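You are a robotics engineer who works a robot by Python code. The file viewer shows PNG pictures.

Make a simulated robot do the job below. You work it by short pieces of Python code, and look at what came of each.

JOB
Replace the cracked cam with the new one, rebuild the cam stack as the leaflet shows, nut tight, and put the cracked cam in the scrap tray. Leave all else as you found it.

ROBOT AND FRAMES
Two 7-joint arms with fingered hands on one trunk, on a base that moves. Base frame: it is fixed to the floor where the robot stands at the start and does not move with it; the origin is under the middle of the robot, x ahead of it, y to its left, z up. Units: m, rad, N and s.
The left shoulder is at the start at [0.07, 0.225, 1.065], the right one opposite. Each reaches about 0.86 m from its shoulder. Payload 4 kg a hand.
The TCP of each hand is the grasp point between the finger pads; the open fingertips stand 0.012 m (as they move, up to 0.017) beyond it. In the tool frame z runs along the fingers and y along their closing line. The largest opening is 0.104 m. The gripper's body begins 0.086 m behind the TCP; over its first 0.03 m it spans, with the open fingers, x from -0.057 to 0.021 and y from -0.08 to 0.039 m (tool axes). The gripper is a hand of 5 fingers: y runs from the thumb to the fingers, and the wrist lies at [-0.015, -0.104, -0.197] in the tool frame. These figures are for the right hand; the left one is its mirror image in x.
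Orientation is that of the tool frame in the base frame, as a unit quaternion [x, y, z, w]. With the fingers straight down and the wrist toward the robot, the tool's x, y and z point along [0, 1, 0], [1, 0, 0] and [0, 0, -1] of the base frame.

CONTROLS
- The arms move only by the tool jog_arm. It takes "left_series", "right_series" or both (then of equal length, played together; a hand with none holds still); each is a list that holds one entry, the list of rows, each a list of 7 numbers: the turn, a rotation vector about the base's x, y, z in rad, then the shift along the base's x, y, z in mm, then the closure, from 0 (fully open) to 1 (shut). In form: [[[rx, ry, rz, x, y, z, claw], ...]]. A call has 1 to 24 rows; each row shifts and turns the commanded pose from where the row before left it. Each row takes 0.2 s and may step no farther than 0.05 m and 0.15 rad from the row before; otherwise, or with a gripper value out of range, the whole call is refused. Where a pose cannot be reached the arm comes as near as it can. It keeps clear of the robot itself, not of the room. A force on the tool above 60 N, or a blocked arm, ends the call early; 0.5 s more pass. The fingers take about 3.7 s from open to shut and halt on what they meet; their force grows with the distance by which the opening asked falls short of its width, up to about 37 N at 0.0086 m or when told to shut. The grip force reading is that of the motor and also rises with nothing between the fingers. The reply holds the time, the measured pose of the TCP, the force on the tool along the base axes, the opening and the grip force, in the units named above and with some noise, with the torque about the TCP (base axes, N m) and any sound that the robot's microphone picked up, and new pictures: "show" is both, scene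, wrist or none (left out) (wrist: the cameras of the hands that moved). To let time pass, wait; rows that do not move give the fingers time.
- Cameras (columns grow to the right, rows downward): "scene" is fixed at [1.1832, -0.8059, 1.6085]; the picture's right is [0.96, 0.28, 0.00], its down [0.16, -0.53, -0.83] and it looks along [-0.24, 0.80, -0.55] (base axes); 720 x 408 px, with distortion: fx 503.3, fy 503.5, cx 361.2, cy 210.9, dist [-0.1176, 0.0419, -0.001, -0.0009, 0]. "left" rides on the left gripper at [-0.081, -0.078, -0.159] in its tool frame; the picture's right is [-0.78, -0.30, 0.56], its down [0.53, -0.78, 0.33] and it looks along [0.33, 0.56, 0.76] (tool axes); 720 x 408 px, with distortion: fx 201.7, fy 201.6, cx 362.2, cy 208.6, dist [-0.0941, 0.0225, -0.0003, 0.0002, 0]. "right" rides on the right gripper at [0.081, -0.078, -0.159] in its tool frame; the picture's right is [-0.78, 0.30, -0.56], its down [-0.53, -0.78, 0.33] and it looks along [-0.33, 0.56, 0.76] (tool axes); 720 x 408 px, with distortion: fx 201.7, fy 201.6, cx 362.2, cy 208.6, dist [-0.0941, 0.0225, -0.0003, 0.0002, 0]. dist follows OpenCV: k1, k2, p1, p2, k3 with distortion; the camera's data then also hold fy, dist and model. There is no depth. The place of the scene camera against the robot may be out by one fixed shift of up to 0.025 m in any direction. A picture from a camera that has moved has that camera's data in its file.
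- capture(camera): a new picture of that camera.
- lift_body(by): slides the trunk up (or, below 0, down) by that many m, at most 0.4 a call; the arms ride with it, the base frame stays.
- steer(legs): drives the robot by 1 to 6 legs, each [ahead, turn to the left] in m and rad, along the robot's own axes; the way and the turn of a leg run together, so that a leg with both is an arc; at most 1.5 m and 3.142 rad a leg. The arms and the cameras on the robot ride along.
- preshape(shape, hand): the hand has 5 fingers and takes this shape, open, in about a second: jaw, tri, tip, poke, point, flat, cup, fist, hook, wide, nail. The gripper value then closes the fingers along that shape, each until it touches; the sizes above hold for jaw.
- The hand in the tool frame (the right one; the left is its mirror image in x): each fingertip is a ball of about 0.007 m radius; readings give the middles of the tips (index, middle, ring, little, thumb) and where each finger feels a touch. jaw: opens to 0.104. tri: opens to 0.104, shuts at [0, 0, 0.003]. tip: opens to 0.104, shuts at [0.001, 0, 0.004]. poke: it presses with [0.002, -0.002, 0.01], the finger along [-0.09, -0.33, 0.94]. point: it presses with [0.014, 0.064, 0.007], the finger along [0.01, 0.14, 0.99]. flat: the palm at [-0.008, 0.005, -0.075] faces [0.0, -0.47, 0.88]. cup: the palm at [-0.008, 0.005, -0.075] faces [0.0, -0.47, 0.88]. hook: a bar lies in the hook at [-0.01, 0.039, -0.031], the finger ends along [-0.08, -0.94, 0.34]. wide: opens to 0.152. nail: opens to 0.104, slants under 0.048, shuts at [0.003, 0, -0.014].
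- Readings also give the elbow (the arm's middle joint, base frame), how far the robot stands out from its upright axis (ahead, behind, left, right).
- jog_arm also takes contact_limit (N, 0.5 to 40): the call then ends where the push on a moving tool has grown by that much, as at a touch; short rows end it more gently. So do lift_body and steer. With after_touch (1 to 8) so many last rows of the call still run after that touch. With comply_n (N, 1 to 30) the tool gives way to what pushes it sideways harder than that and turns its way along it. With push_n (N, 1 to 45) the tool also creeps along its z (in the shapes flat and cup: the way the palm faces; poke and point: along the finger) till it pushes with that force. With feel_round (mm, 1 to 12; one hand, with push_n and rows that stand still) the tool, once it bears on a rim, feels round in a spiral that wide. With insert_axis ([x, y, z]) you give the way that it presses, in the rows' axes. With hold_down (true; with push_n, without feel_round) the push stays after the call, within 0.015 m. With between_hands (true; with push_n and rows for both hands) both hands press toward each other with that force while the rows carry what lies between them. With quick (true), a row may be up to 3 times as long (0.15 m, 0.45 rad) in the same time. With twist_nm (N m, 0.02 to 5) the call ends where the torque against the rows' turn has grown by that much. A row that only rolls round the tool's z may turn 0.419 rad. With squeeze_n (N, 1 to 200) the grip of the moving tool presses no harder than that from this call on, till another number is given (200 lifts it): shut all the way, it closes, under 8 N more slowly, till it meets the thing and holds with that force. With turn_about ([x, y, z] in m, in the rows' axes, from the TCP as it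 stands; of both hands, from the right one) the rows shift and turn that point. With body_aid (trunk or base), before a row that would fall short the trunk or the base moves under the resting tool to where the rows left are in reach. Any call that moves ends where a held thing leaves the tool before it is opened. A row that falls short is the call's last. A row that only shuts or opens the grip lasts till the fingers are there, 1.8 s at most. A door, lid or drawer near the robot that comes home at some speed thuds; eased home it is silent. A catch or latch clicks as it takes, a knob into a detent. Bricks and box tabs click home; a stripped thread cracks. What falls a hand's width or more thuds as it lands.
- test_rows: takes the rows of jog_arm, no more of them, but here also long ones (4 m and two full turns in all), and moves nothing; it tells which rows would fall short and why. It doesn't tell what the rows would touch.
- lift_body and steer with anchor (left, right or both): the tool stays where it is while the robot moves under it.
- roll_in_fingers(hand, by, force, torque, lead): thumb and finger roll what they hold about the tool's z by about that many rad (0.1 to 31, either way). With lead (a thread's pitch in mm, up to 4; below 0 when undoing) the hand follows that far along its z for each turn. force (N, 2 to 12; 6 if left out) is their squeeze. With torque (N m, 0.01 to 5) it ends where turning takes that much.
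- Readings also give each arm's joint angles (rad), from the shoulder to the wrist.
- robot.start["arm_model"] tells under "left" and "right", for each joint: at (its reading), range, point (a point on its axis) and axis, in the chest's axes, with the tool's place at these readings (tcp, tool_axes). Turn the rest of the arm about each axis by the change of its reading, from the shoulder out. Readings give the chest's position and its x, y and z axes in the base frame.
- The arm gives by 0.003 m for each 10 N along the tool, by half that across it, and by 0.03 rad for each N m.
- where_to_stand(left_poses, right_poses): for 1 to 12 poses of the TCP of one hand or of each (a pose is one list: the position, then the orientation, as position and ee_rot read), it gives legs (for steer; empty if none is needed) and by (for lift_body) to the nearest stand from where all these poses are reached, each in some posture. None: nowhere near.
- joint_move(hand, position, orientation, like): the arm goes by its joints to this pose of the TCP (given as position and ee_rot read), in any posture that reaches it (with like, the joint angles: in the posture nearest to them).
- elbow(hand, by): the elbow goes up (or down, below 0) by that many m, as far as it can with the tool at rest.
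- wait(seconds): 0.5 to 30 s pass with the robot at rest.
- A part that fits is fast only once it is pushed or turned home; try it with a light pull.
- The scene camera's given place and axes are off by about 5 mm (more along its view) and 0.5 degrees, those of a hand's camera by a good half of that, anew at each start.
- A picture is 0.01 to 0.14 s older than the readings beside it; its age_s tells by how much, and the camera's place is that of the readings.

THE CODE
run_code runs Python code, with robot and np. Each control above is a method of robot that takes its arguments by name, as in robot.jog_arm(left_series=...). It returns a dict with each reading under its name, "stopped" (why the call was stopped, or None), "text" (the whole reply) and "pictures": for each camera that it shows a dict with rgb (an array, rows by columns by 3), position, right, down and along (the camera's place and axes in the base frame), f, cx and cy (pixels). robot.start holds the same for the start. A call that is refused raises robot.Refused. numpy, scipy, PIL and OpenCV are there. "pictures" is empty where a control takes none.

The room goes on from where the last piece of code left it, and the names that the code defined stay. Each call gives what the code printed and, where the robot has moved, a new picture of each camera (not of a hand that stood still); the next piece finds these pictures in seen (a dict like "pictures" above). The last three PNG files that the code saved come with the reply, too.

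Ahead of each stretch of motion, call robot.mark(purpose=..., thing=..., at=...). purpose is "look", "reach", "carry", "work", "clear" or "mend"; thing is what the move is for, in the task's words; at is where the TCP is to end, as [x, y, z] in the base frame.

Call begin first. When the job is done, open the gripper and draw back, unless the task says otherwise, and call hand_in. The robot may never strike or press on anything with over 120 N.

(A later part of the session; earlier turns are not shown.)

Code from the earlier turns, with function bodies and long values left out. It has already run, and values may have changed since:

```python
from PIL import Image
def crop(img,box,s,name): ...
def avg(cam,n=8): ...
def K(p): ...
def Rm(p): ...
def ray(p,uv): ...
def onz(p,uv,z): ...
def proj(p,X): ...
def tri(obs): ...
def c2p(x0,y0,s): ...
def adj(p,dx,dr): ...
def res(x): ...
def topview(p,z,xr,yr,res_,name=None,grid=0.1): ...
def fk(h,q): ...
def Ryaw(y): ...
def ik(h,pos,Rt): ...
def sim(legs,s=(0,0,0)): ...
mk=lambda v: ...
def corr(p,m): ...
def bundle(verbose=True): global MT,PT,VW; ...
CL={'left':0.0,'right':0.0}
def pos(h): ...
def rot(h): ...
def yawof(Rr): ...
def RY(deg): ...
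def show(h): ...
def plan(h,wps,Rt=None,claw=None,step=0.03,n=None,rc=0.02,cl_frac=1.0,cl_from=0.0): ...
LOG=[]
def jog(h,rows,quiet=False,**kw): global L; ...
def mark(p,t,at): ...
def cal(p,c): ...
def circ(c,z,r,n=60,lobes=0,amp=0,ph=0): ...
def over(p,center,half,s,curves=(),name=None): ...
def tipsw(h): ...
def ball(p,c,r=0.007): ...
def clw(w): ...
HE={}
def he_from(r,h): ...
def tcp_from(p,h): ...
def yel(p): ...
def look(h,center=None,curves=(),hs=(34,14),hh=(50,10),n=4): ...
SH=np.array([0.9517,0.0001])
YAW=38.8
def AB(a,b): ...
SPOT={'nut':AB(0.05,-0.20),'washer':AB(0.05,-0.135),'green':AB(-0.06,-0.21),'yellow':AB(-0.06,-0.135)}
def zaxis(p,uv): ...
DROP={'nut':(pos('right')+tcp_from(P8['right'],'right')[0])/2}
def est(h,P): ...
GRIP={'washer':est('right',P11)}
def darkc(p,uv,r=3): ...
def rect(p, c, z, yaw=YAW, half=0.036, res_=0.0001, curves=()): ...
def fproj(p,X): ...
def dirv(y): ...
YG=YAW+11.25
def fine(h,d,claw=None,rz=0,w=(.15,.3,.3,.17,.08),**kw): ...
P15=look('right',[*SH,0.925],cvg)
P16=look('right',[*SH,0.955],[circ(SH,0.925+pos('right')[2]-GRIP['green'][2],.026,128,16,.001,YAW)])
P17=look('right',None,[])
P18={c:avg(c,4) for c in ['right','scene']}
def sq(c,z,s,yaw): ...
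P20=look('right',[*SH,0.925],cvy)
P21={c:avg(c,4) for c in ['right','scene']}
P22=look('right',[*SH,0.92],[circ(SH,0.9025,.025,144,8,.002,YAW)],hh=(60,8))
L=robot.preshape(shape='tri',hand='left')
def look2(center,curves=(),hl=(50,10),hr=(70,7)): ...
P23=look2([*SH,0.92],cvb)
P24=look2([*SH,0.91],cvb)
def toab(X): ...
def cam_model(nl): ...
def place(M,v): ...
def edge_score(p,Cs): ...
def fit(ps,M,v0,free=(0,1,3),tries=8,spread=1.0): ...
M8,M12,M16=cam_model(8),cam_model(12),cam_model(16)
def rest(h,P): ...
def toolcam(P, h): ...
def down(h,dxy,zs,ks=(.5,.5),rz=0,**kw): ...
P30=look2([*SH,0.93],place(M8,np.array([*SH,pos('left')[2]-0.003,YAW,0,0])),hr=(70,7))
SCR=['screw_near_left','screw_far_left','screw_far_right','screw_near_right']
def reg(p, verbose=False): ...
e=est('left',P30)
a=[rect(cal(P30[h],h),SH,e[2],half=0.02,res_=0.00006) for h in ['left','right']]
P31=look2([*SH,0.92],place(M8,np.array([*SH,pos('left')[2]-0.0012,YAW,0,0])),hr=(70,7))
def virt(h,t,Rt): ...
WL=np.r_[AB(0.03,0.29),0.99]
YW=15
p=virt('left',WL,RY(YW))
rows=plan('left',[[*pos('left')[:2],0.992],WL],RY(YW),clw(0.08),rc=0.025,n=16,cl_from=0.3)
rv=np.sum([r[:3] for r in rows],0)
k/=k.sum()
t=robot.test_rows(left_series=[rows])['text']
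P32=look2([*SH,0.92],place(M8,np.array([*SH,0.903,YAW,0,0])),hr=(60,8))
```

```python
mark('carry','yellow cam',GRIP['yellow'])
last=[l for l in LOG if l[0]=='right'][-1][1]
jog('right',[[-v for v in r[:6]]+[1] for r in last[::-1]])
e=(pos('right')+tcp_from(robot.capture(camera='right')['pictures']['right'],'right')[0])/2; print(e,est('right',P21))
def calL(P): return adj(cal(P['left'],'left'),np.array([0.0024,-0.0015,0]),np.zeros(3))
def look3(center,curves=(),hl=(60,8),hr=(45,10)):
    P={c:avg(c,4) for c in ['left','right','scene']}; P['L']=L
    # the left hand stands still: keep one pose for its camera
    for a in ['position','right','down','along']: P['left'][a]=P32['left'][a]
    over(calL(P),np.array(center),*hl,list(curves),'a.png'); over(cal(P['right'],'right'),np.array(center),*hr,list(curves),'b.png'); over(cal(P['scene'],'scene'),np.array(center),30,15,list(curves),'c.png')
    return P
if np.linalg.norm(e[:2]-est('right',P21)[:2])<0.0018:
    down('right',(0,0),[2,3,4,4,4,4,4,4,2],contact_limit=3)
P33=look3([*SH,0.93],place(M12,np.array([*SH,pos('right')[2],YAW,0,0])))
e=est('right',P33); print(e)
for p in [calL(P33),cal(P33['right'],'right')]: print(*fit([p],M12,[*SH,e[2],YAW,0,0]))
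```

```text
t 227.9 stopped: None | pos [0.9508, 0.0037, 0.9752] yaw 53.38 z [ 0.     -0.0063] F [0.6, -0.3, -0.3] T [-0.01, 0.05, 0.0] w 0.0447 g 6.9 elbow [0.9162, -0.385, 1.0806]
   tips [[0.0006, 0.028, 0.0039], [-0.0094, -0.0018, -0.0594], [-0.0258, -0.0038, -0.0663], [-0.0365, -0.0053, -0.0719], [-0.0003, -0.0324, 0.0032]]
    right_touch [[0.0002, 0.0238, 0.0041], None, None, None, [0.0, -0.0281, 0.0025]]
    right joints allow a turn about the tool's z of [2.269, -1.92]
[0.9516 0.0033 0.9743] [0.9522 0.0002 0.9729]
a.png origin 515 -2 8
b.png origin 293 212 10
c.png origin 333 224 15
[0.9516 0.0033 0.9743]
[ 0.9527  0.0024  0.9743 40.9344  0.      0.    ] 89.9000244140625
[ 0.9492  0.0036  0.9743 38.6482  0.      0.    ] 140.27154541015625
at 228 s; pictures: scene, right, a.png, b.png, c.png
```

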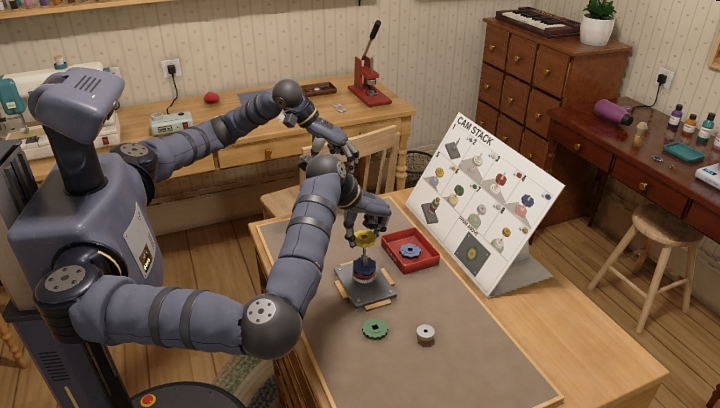

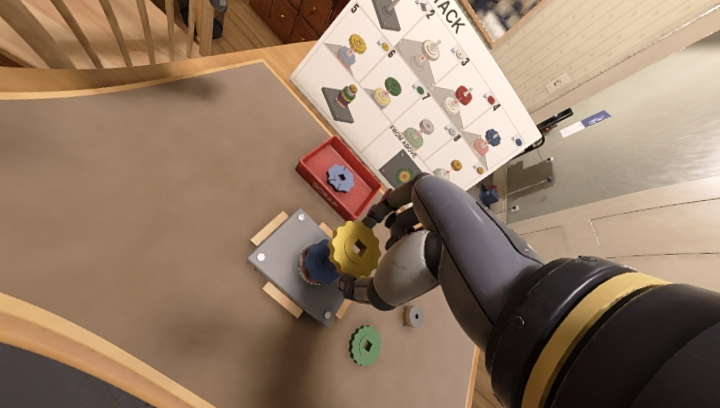

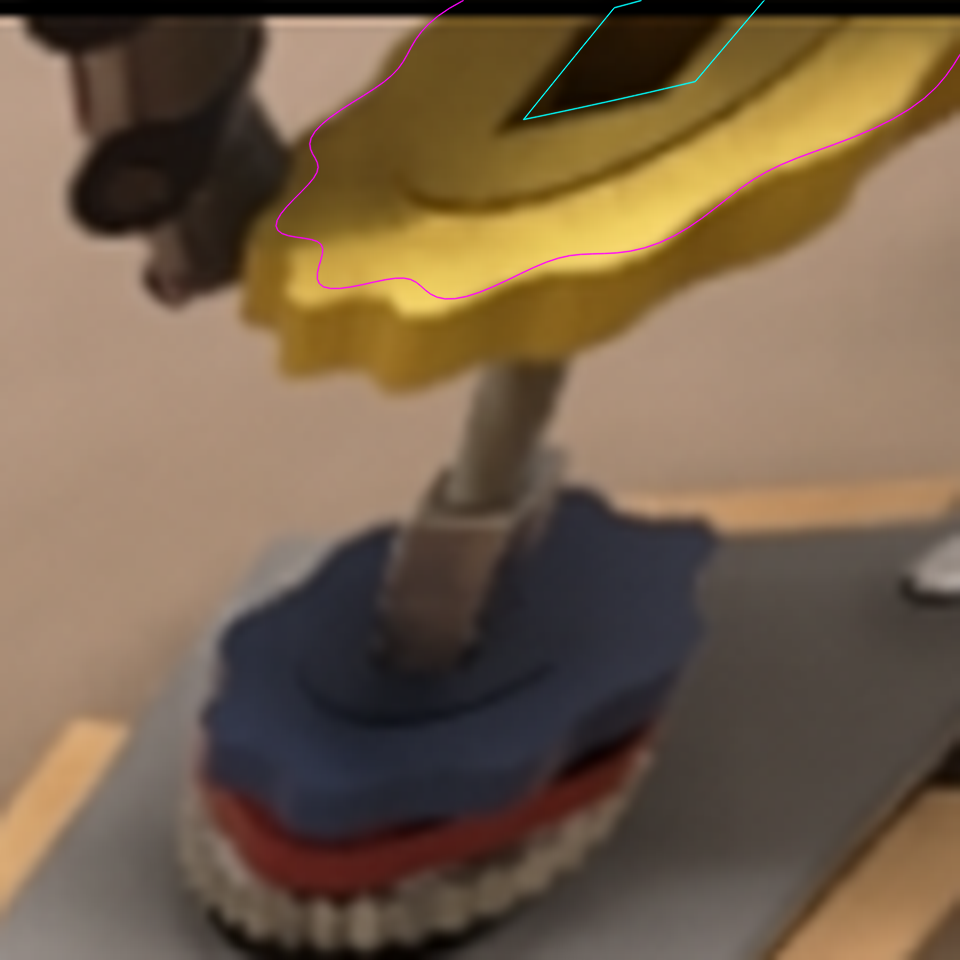

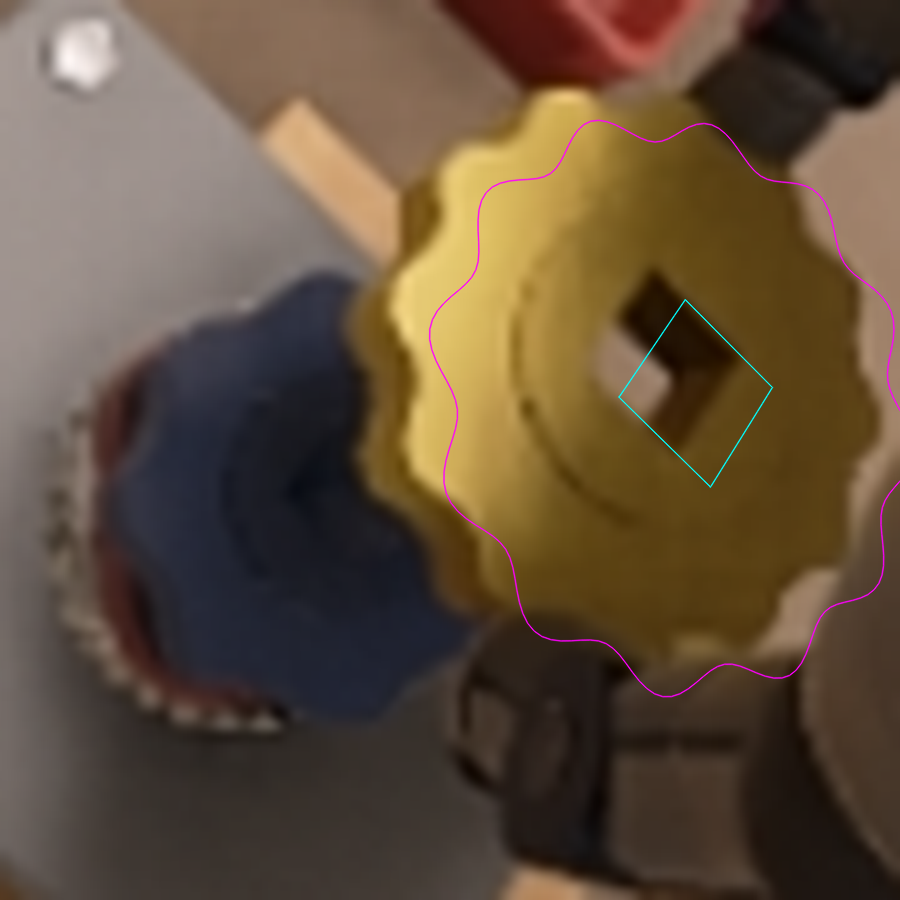

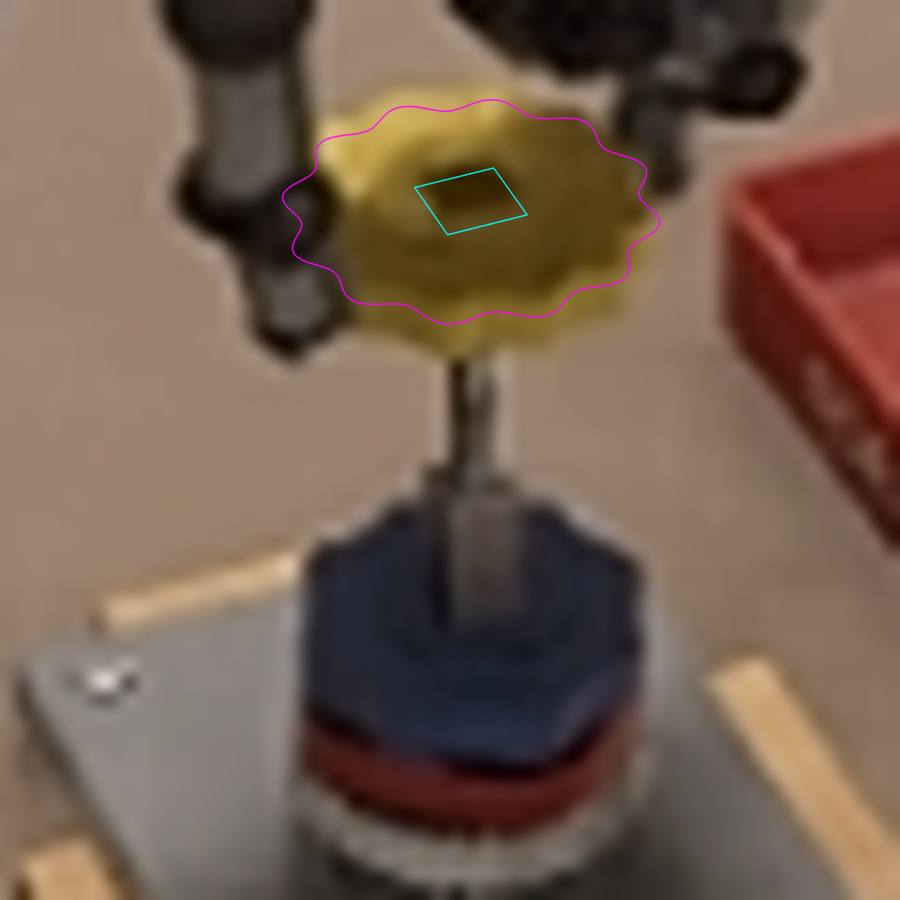

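```python
def now(h): return (pos(h)+tcp_from(robot.capture(camera=h)['pictures'][h],h)[0])/2
down('right',(0.4,-0.8),[2,3,3,1],contact_limit=3)
e=now('right'); print(e,GRIP['yellow'])
if np.linalg.norm(e[:2]-GRIP['yellow'][:2])<0.0018:
    down('right',(0,0),[2,3,4,4,4,3,2],contact_limit=3)
P34=look3([*SH,0.93],place(M12,np.array([*SH,pos('right')[2],YAW,0,0])))
e=est('right',P34); print(e)
for p in [calL(P34),cal(P34['right'],'right')]: print(*fit([p],M12,[*SH,e[2],YAW,0,0]))
print('blue',*fit([cal(P34['right'],'right')],M8[:1],[*SH,0.903,YAW,0,0]))
```

```text
t 229.0 stopped: None | pos [0.9526, 0.0004, 0.9664] yaw 53.38 z [-0.0019 -0.0057] F [0.5, 0.5, -0.7] T [0.01, 0.01, -0.05] w 0.0453 g 6.7 elbow [0.917, -0.3888, 1.0789]
   tips [[0.0006, 0.028, 0.0039], [-0.0094, -0.0018, -0.0594], [-0.0258, -0.0038, -0.0663], [-0.0365, -0.0053, -0.0719], [-0.0009, -0.0337, 0.003]]
    right_touch [[-0.0001, 0.0232, 0.0039], None, None, None, [-0.0005, -0.0278, 0.0032]]
    right joints allow a turn about the tool's z of [2.269, -1.92]
[0.9528 0.0005 0.9655] [ 0.953  -0.      0.9142]
t 230.8 stopped: None | pos [0.9517, 0.0004, 0.9433] yaw 53.38 z [-0.0019 -0.0057] F [1.2, -0.8, -0.5] T [-0.01, 0.01, -0.04] w 0.0455 g 7.5 elbow [0.9145, -0.3904, 1.0636]
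   tips [[0.0006, 0.028, 0.0039], [-0.0094, -0.0018, -0.0594], [-0.0258, -0.0038, -0.0663], [-0.0365, -0.0053, -0.0719], [-0.0007, -0.0337, 0.0035]]
    right_touch [[-0.0004, 0.0239, 0.0036], None, None, None, [-0.0007, -0.0278, 0.0036]]
    right joints allow a turn about the tool's z of [2.269, -2.094]
a.png origin 515 -2 8
b.png origin 306 206 10
c.png origin 333 224 15
[0.9526 0.0006 0.9433]
[ 0.9533 -0.001   0.9433 39.4064  0.      0.    ] 116.16775512695312
[ 0.9508  0.001   0.9433 38.9401  0.      0.    ] 131.646240234375
blue [ 0.9476 -0.0001  0.903  35.2621  0.      0.    ] 61.19340133666992
at 231 s; pictures: scene, right, a.png, b.png, c.png
```

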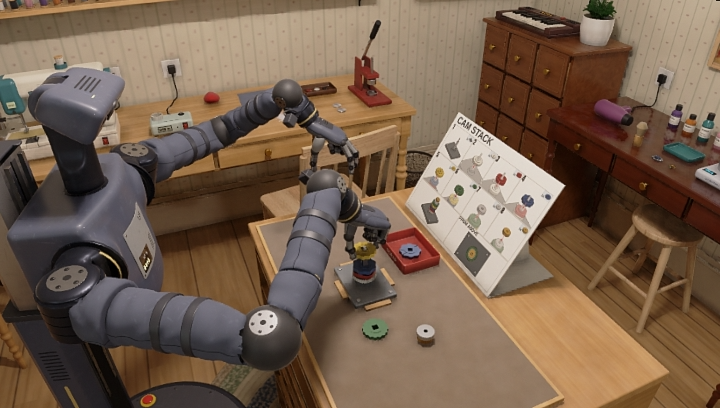

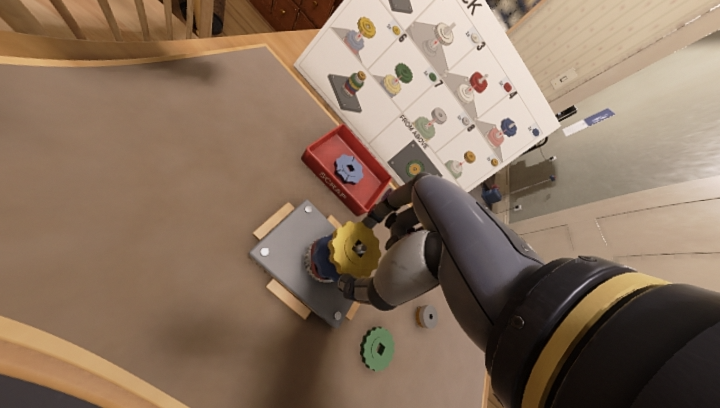

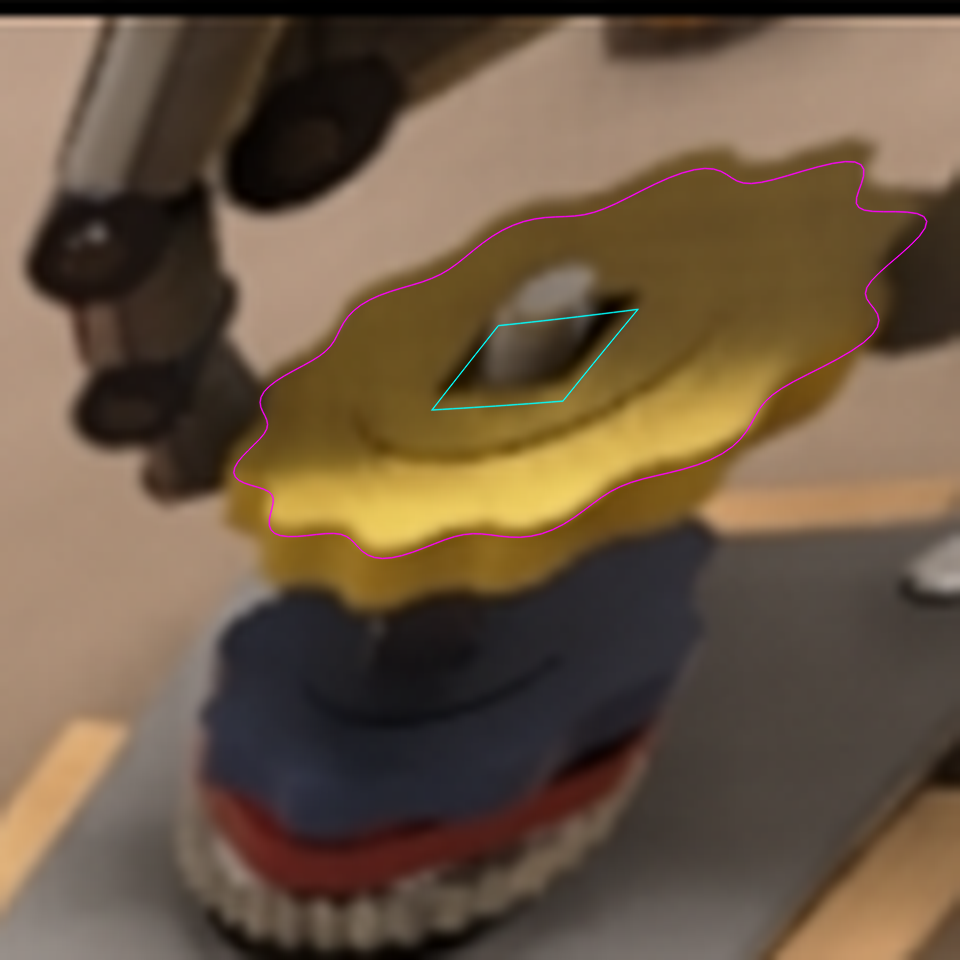

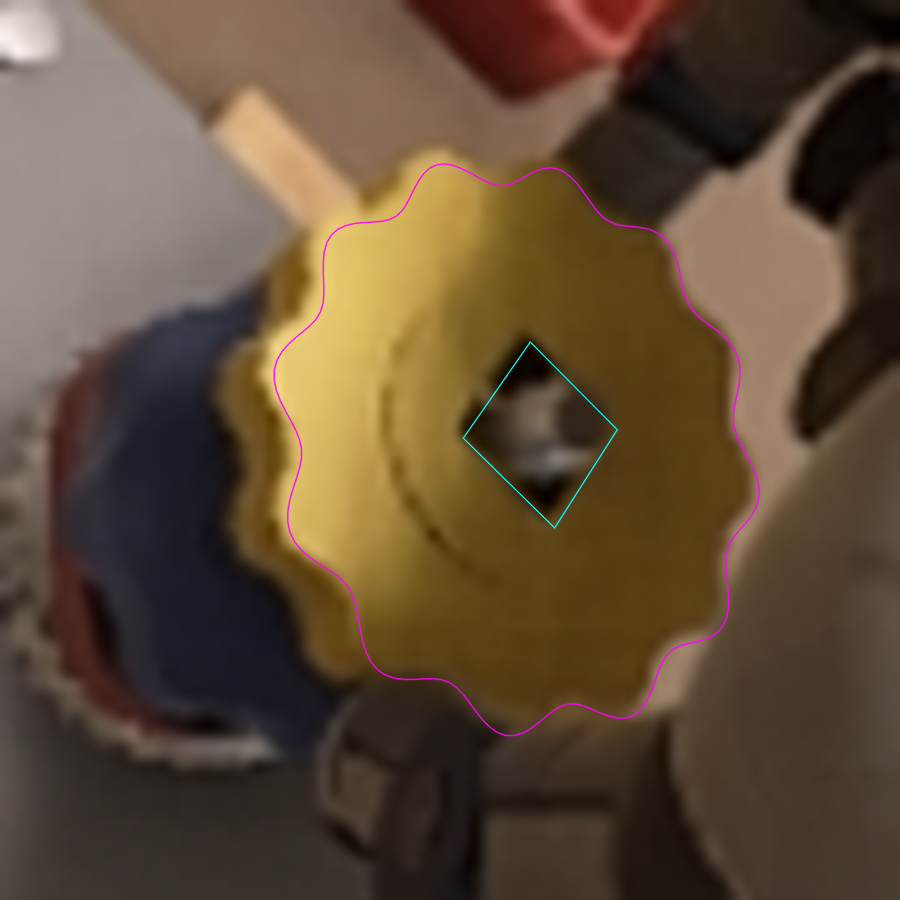

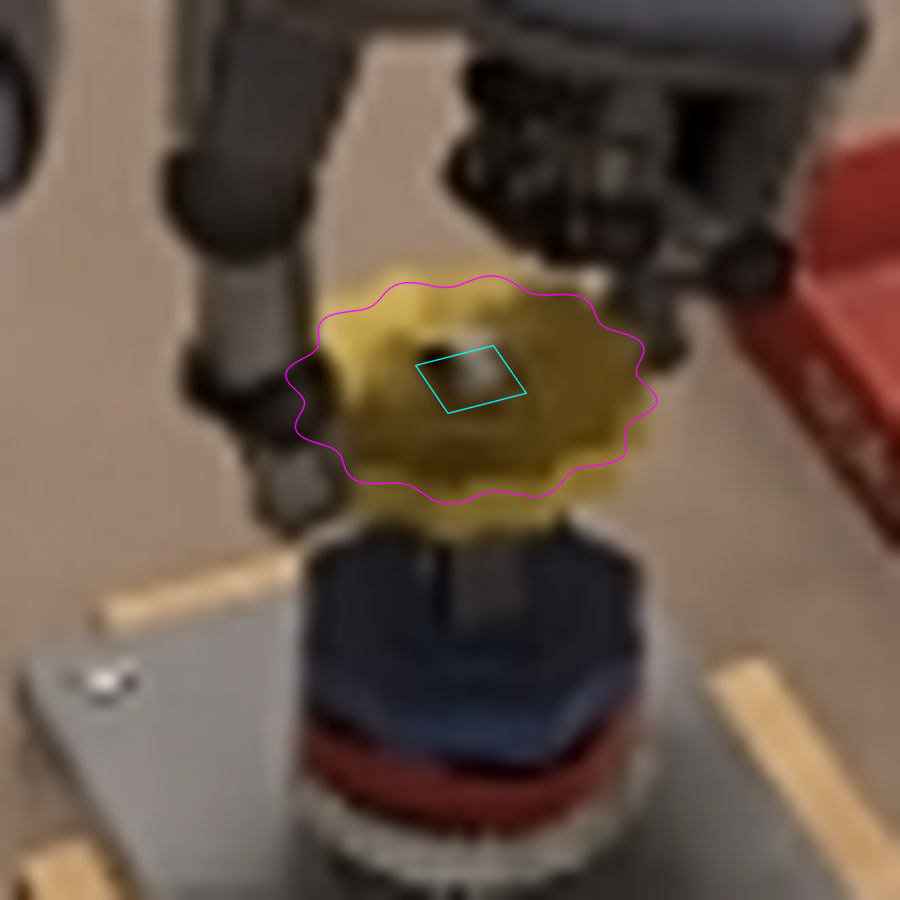

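```python
down('right',(0.3,-0.3),[1.5,2,2,1.5,1.5,1.5,2,3,3,3,3,2,1.5,1.5,1,1,1,1],contact_limit=3)
P35=look3([*SH,0.92],place(M12,np.array([*SH,0.9143,YAW,0,0])))
e=est('right',P35); print(e)
for p in [calL(P35),cal(P35['right'],'right')]: print(*fit([p],M12,[*SH,0.9143,YAW,0,0]))
print(DROP['green'])
for nm,P in [('g on shaft',P15),('g lifted',P16),('g down',P17),('g released',P18)]:
    print(nm,*fit([toolcam(P,'right')],M16,[-0.002,0,-0.001,-11.25,0,0]))
print(est('right',P18))
for p in [cal(P18['right'],'right'),cal(P22['right'],'right'),cal(P35['right'],'right'),cal(P35['scene'],'scene')]: print(*fit([p],M16,[*(SPOT['green']-0.002*dirv(YG)),0.853,YAW,0,0]))
```

```text
t 234.9 stopped: stopped in row 18 (right hand): the force on the tool changed by as much as was asked; the commanded pose now lies on the row's line, as far along as the tool got | pos [0.9524, 0.0005, 0.9149] yaw 53.38 z [-0.0019 -0.0057] F [0.3, 0.1, 0.5] T [-0.03, -0.02, -0.01] w 0.0456 g 6.5 elbow [0.918, -0.3946, 1.0506]
   tips [[0.0005, 0.0288, 0.0044], [-0.0094, -0.0018, -0.0594], [-0.0258, -0.0038, -0.0663], [-0.0365, -0.0053, -0.0719], [-0.0007, -0.0337, 0.0035]]
    right_touch [[0.0001, 0.0239, 0.0039], None, None, None, [0.0001, -0.027, 0.0039]]
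    right joints allow a turn about the tool's z of [2.443, -2.094]
    stopped in row 18 (right hand) the force on the tool changed by as much as was asked; the commanded pose now lies on the row's line, as far along as the tool got
a.png origin 513 5 8
b.png origin 317 202 10
c.png origin 333 227 15
[0.9529 0.0004 0.9143]
[ 0.9528 -0.0007  0.9143 39.3485  0.      0.    ] 108.65851593017578
[ 0.9509  0.001   0.9143 39.0265  0.      0.    ] 110.58619689941406
[ 1.0145 -0.1305  0.8546]
g on shaft [ -0.0009   0.0002  -0.001  -11.9465   0.       0.    ] 118.90222930908203
g lifted [ -0.0006   0.0003  -0.001  -11.2844   0.       0.    ] 129.40602111816406
g down [ -0.0007   0.0007  -0.001  -12.868    0.       0.    ] 129.137451171875
g released [ -0.0024   0.0013  -0.001  -13.2421   0.       0.    ] 132.075439453125
[ 1.0146 -0.1304  0.8543]
[ 1.0124 -0.1318  0.853  37.3187  0.      0.    ] 131.9183349609375
[ 1.0125 -0.1309  0.853  37.4092  0.      0.    ] 122.00840759277344
[ 1.0119 -0.1307  0.853  37.9548  0.      0.    ] 123.99209594726562
[ 1.0129 -0.1312  0.853  37.4921  0.      0.    ] 137.2117462158203
at 235 s; pictures: scene, right, a.png, b.png, c.png
```

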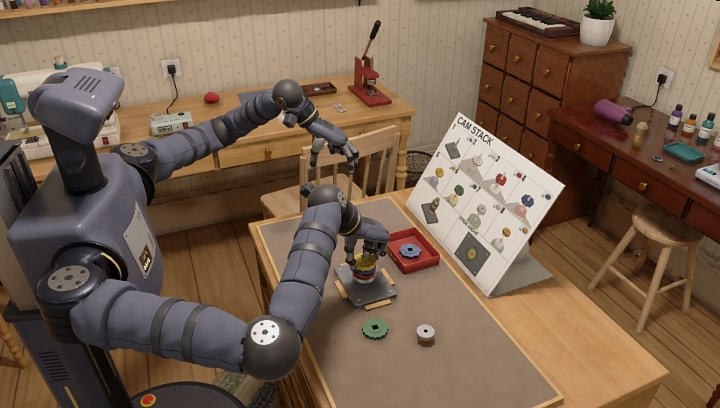

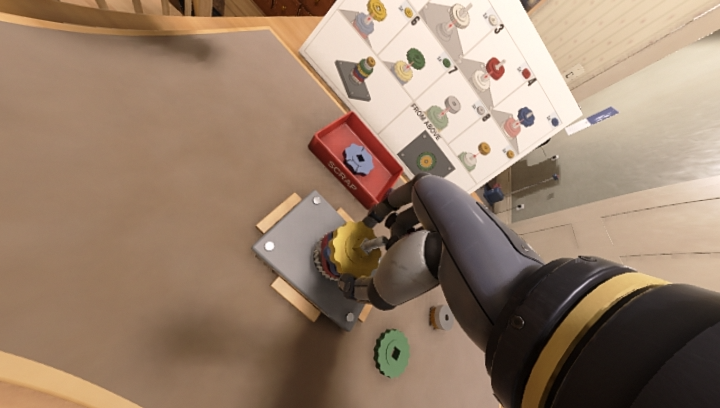

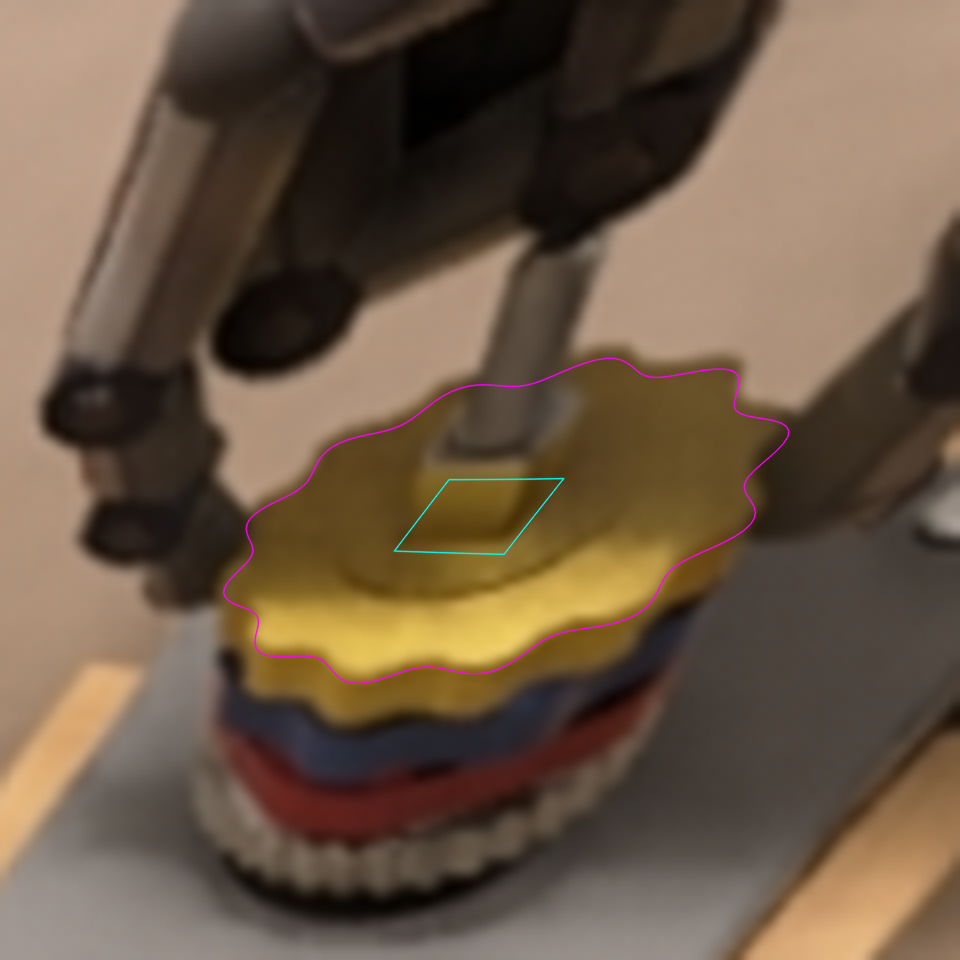

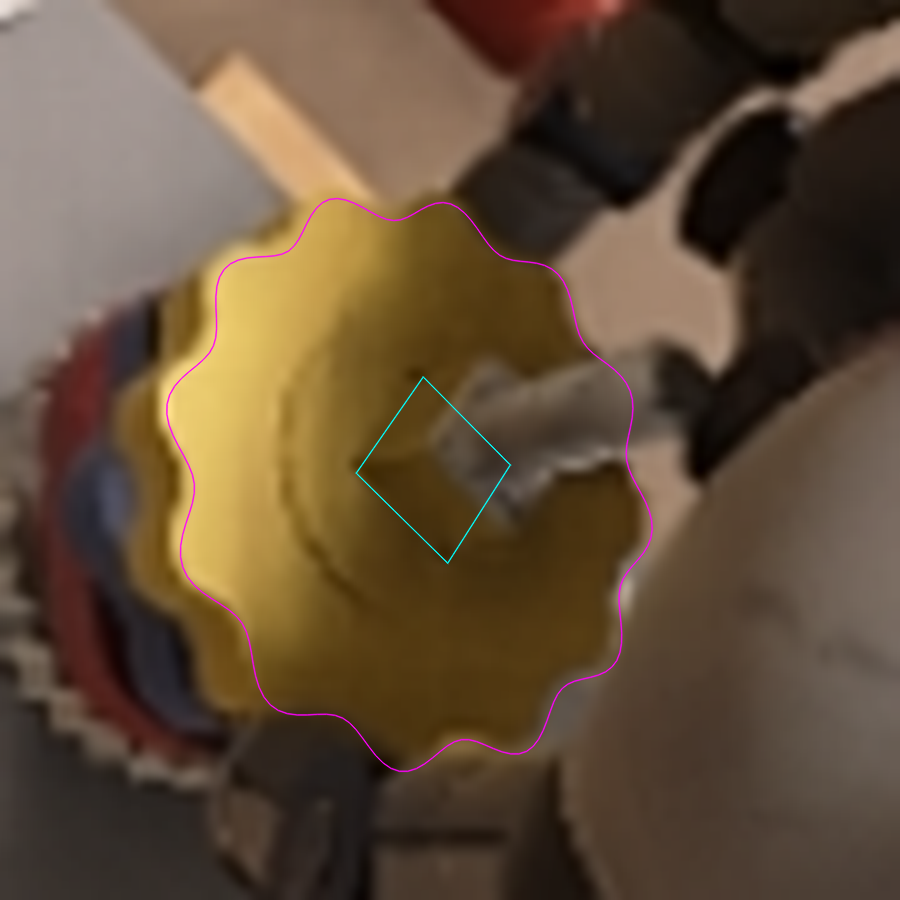

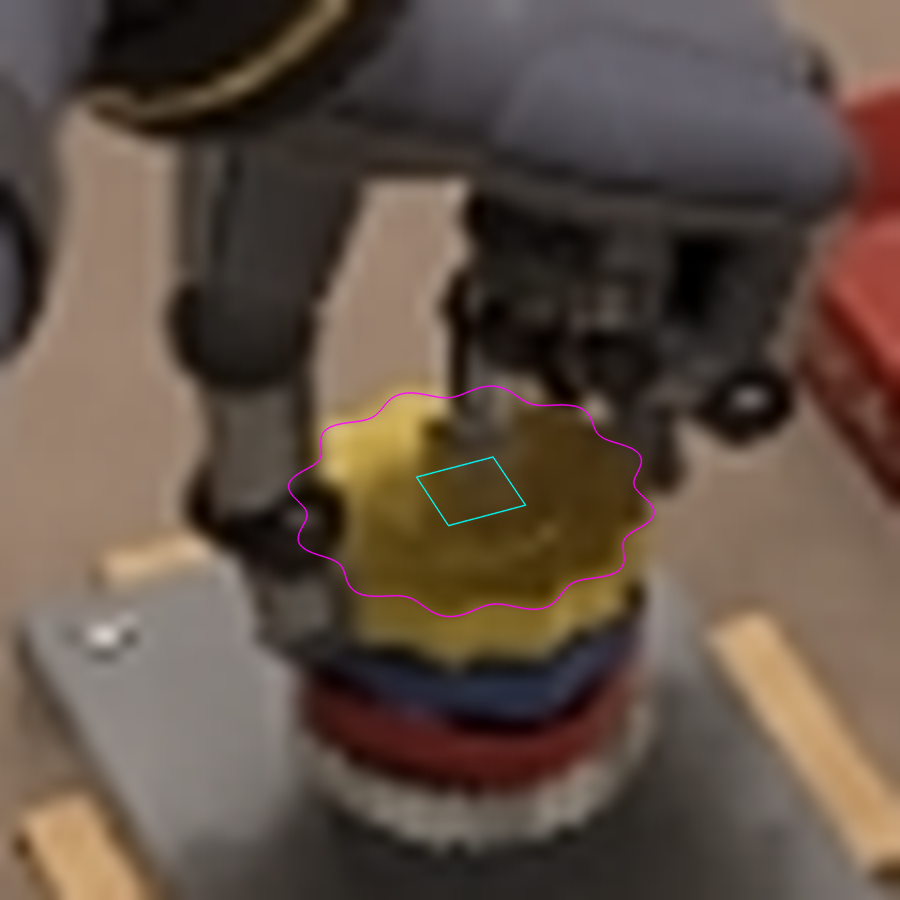

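```python
def sync(h):
    p=robot.capture(camera=h)['pictures'][h]; P={h:p,'L':L}
    e=est(h,P); q=rest(h,P).as_quat(); L[h+'_position']=list(e); L[h+'_ee_rot']=list(q)
def late_turn(rows,i0,i1=None):
    n=len(rows); i1=n if i1 is None else i1; rv=np.sum([r[:3] for r in rows],0); k=np.zeros(n); k[i0:i1]=np.sin(np.linspace(0,np.pi,i1-i0+2)[1:-1]); k/=k.sum()
    for r,kk in zip(rows,k): r[:3]=list(rv*kk)
    return rows
mark('clear','yellow cam',[*SH,0.975])
jog('right',[[0,0,0,0,0,0,clw(0.063)]],quiet=True); sync('right')
G=np.array([1.0132,-0.1313]); YG2=48.7
mark('reach','green cam',[*G,0.8545])
jog('right',late_turn(plan('right',[[*pos('right')[:2],0.975],[*G,0.96],[*G,0.875]],RY(YG2),rc=0.03,n=16),4,14))
down('right',(0,0),[3,4,3,2],contact_limit=2)
P36=look('right',[*G,0.853],[]); print(est('right',P36),G,fit([toolcam(P36,'right')],M16,[-0.001,0,0.8535-est('right',P36)[2],-11.25,0,0]))
```

```text
t 240.0 stopped: None | pos [1.0131, -0.1323, 0.8741] yaw 48.78 z [ 0.0019 -0.0007] F [0.1, -0.4, 0.5] T [-0.03, 0.01, 0.01] w 0.0632 g 0.0 elbow [0.8983, -0.5231, 1.0235]
   tips [[-0.0009, 0.039, 0.0047], [-0.0084, -0.0026, -0.047], [-0.0251, -0.0068, -0.055], [-0.0365, -0.0078, -0.0628], [-0.0004, -0.04, 0.0026]]
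    right joints allow a turn about the tool's z of [2.793, -3.142]
t 241.2 stopped: None | pos [1.0113, -0.1305, 0.863] yaw 48.78 z [0. 0.] F [0.2, 0.7, 0.3] T [0.05, 0.0, 0.01] w 0.0632 g 0.0 elbow [0.9014, -0.5251, 1.0214]
   tips [[-0.0009, 0.039, 0.0047], [-0.0084, -0.0026, -0.047], [-0.0251, -0.0068, -0.055], [-0.0365, -0.0078, -0.0628], [-0.0004, -0.04, 0.0026]]
    right joints allow a turn about the tool's z of [2.618, -3.142]
a.png origin 340 293 14
b.png origin 304 198 10
[ 1.0121 -0.1314  0.8626] [ 1.0132 -0.1313] (array([ -0.0013,   0.0015,  -0.0091, -11.3701,   0.    ,   0.    ]), np.float64(126.89433288574219))
at 241 s; pictures: scene, right, a.png, b.png
```

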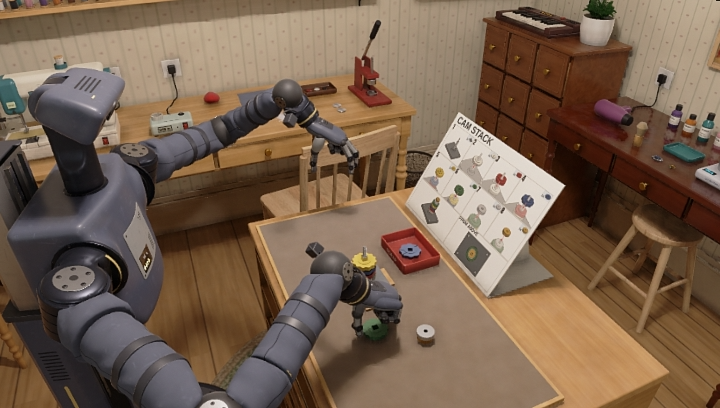

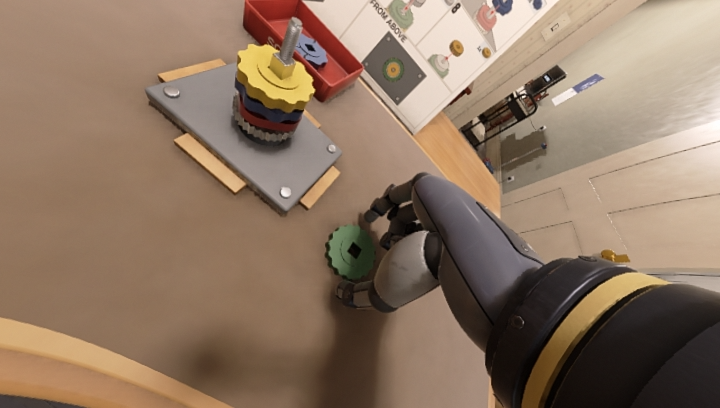

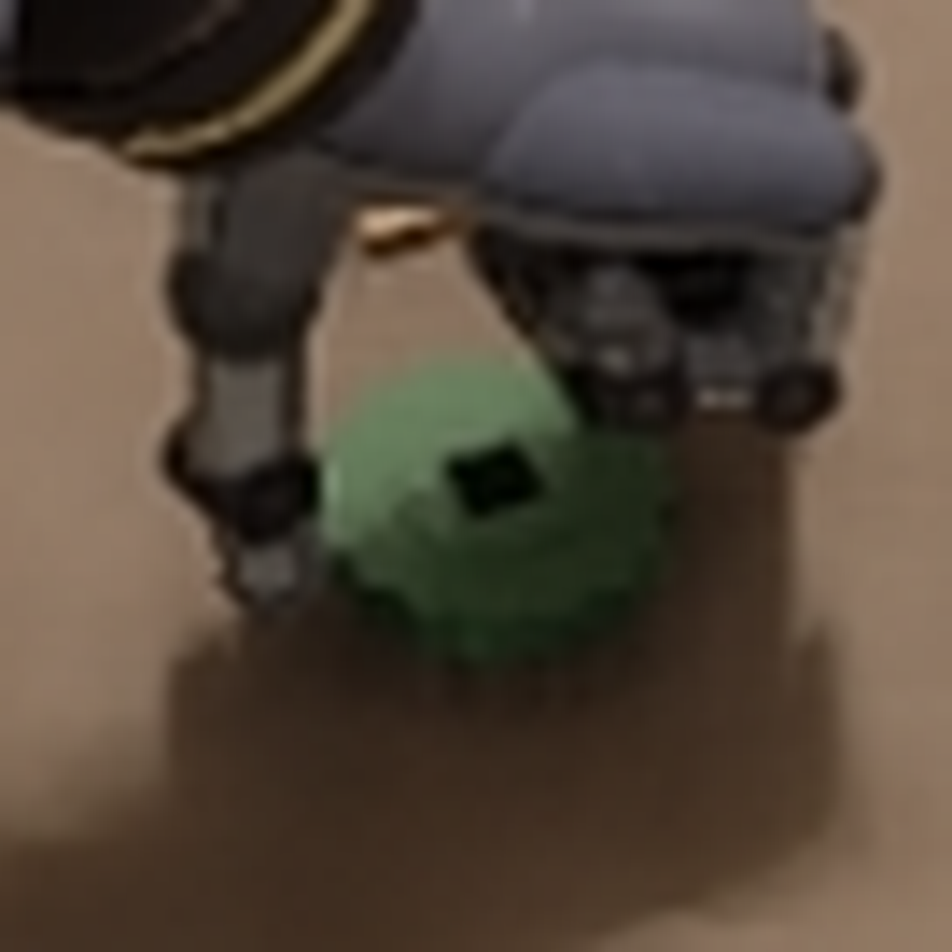

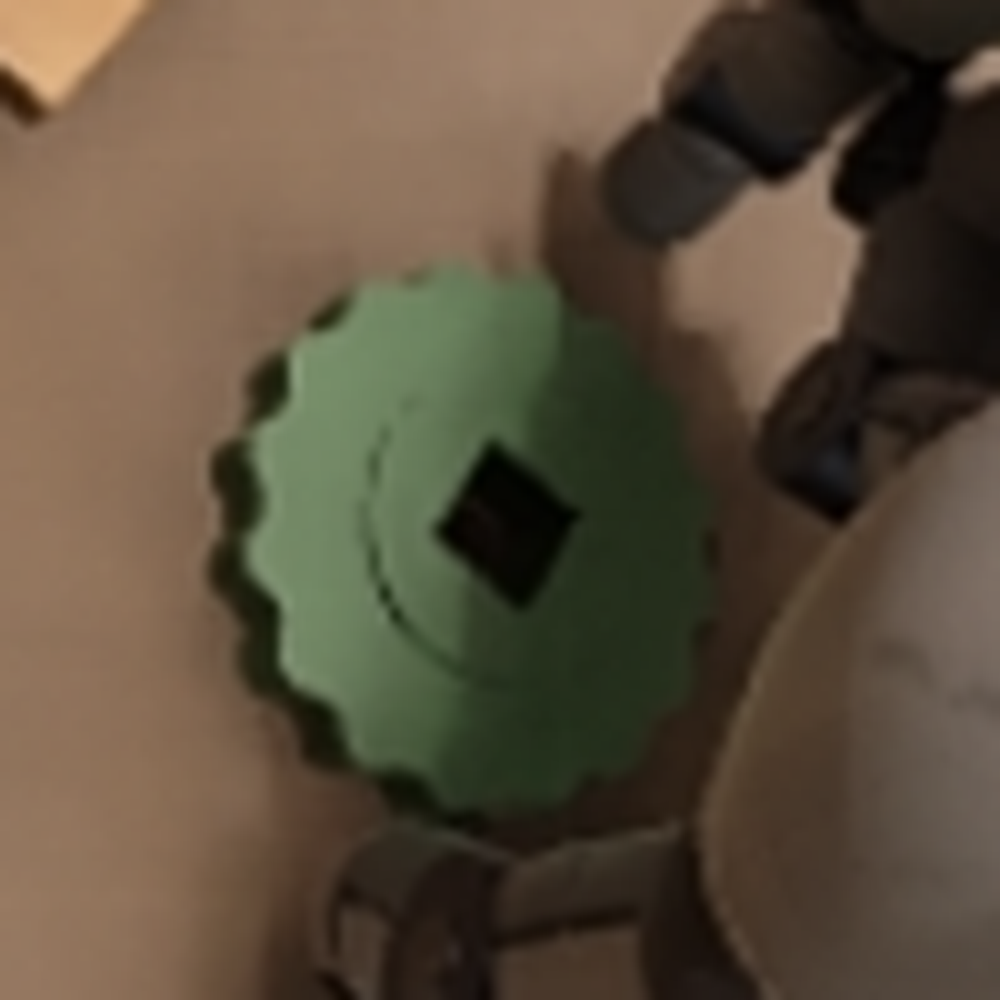

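```python
CL['right']=clw(0.060)
down('right',(-0.4,0.4),[2,2.5,2,1,0.7],contact_limit=1.5)
jog('right',[[0,0,0,0,0,0,1]],squeeze_n=7)
P37=look('right',[*G,0.853],[]); print(est('right',P37),fit([toolcam(P37,'right')],M16,[-0.001,0,-0.001,-11.25,0,0]))
```

```text
t 242.6 stopped: None | pos [1.0114, -0.1308, 0.8538] yaw 48.78 z [0. 0.] F [-0.7, -0.7, -0.2] T [-0.02, 0.02, -0.01] w 0.0603 g 0.1 elbow [0.8999, -0.5249, 1.0163]
   tips [[0.0003, 0.0368, 0.0033], [-0.0084, -0.0026, -0.047], [-0.0251, -0.0068, -0.055], [-0.0365, -0.0078, -0.0628], [-0.0001, -0.0377, 0.0032]]
    right joints allow a turn about the tool's z of [2.618, -3.142]
t 243.9 stopped: None | pos [1.0114, -0.1308, 0.8538] yaw 48.78 z [0. 0.] F [-0.6, -0.7, 0.4] T [0.04, -0.01, 0.0] w 0.0467 g 7.4 elbow [0.8999, -0.5249, 1.0163]
   tips [[-0.0001, 0.0301, 0.0041], [-0.0093, -0.0027, -0.0516], [-0.0245, -0.0073, -0.0588], [-0.0357, -0.008, -0.0644], [-0.0001, -0.032, 0.0033]]
    left_mean force [-0.06, -0.12, 0.09]
    right_mean force [0.04, 0.17, 0.12]
    right_touch [[-0.0008, 0.0247, 0.0037], None, None, None, [-0.0005, -0.0263, 0.0029]]
    right joints allow a turn about the tool's z of [2.618, -3.142]
a.png origin 340 293 14
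b.png origin 308 198 10
[ 1.0125 -0.1313  0.8545] (array([ -0.0005,   0.0009,  -0.001 , -10.1765,   0.    ,   0.    ]), np.float64(125.43702697753906))
at 244 s; pictures: scene, right, a.png, b.png
```

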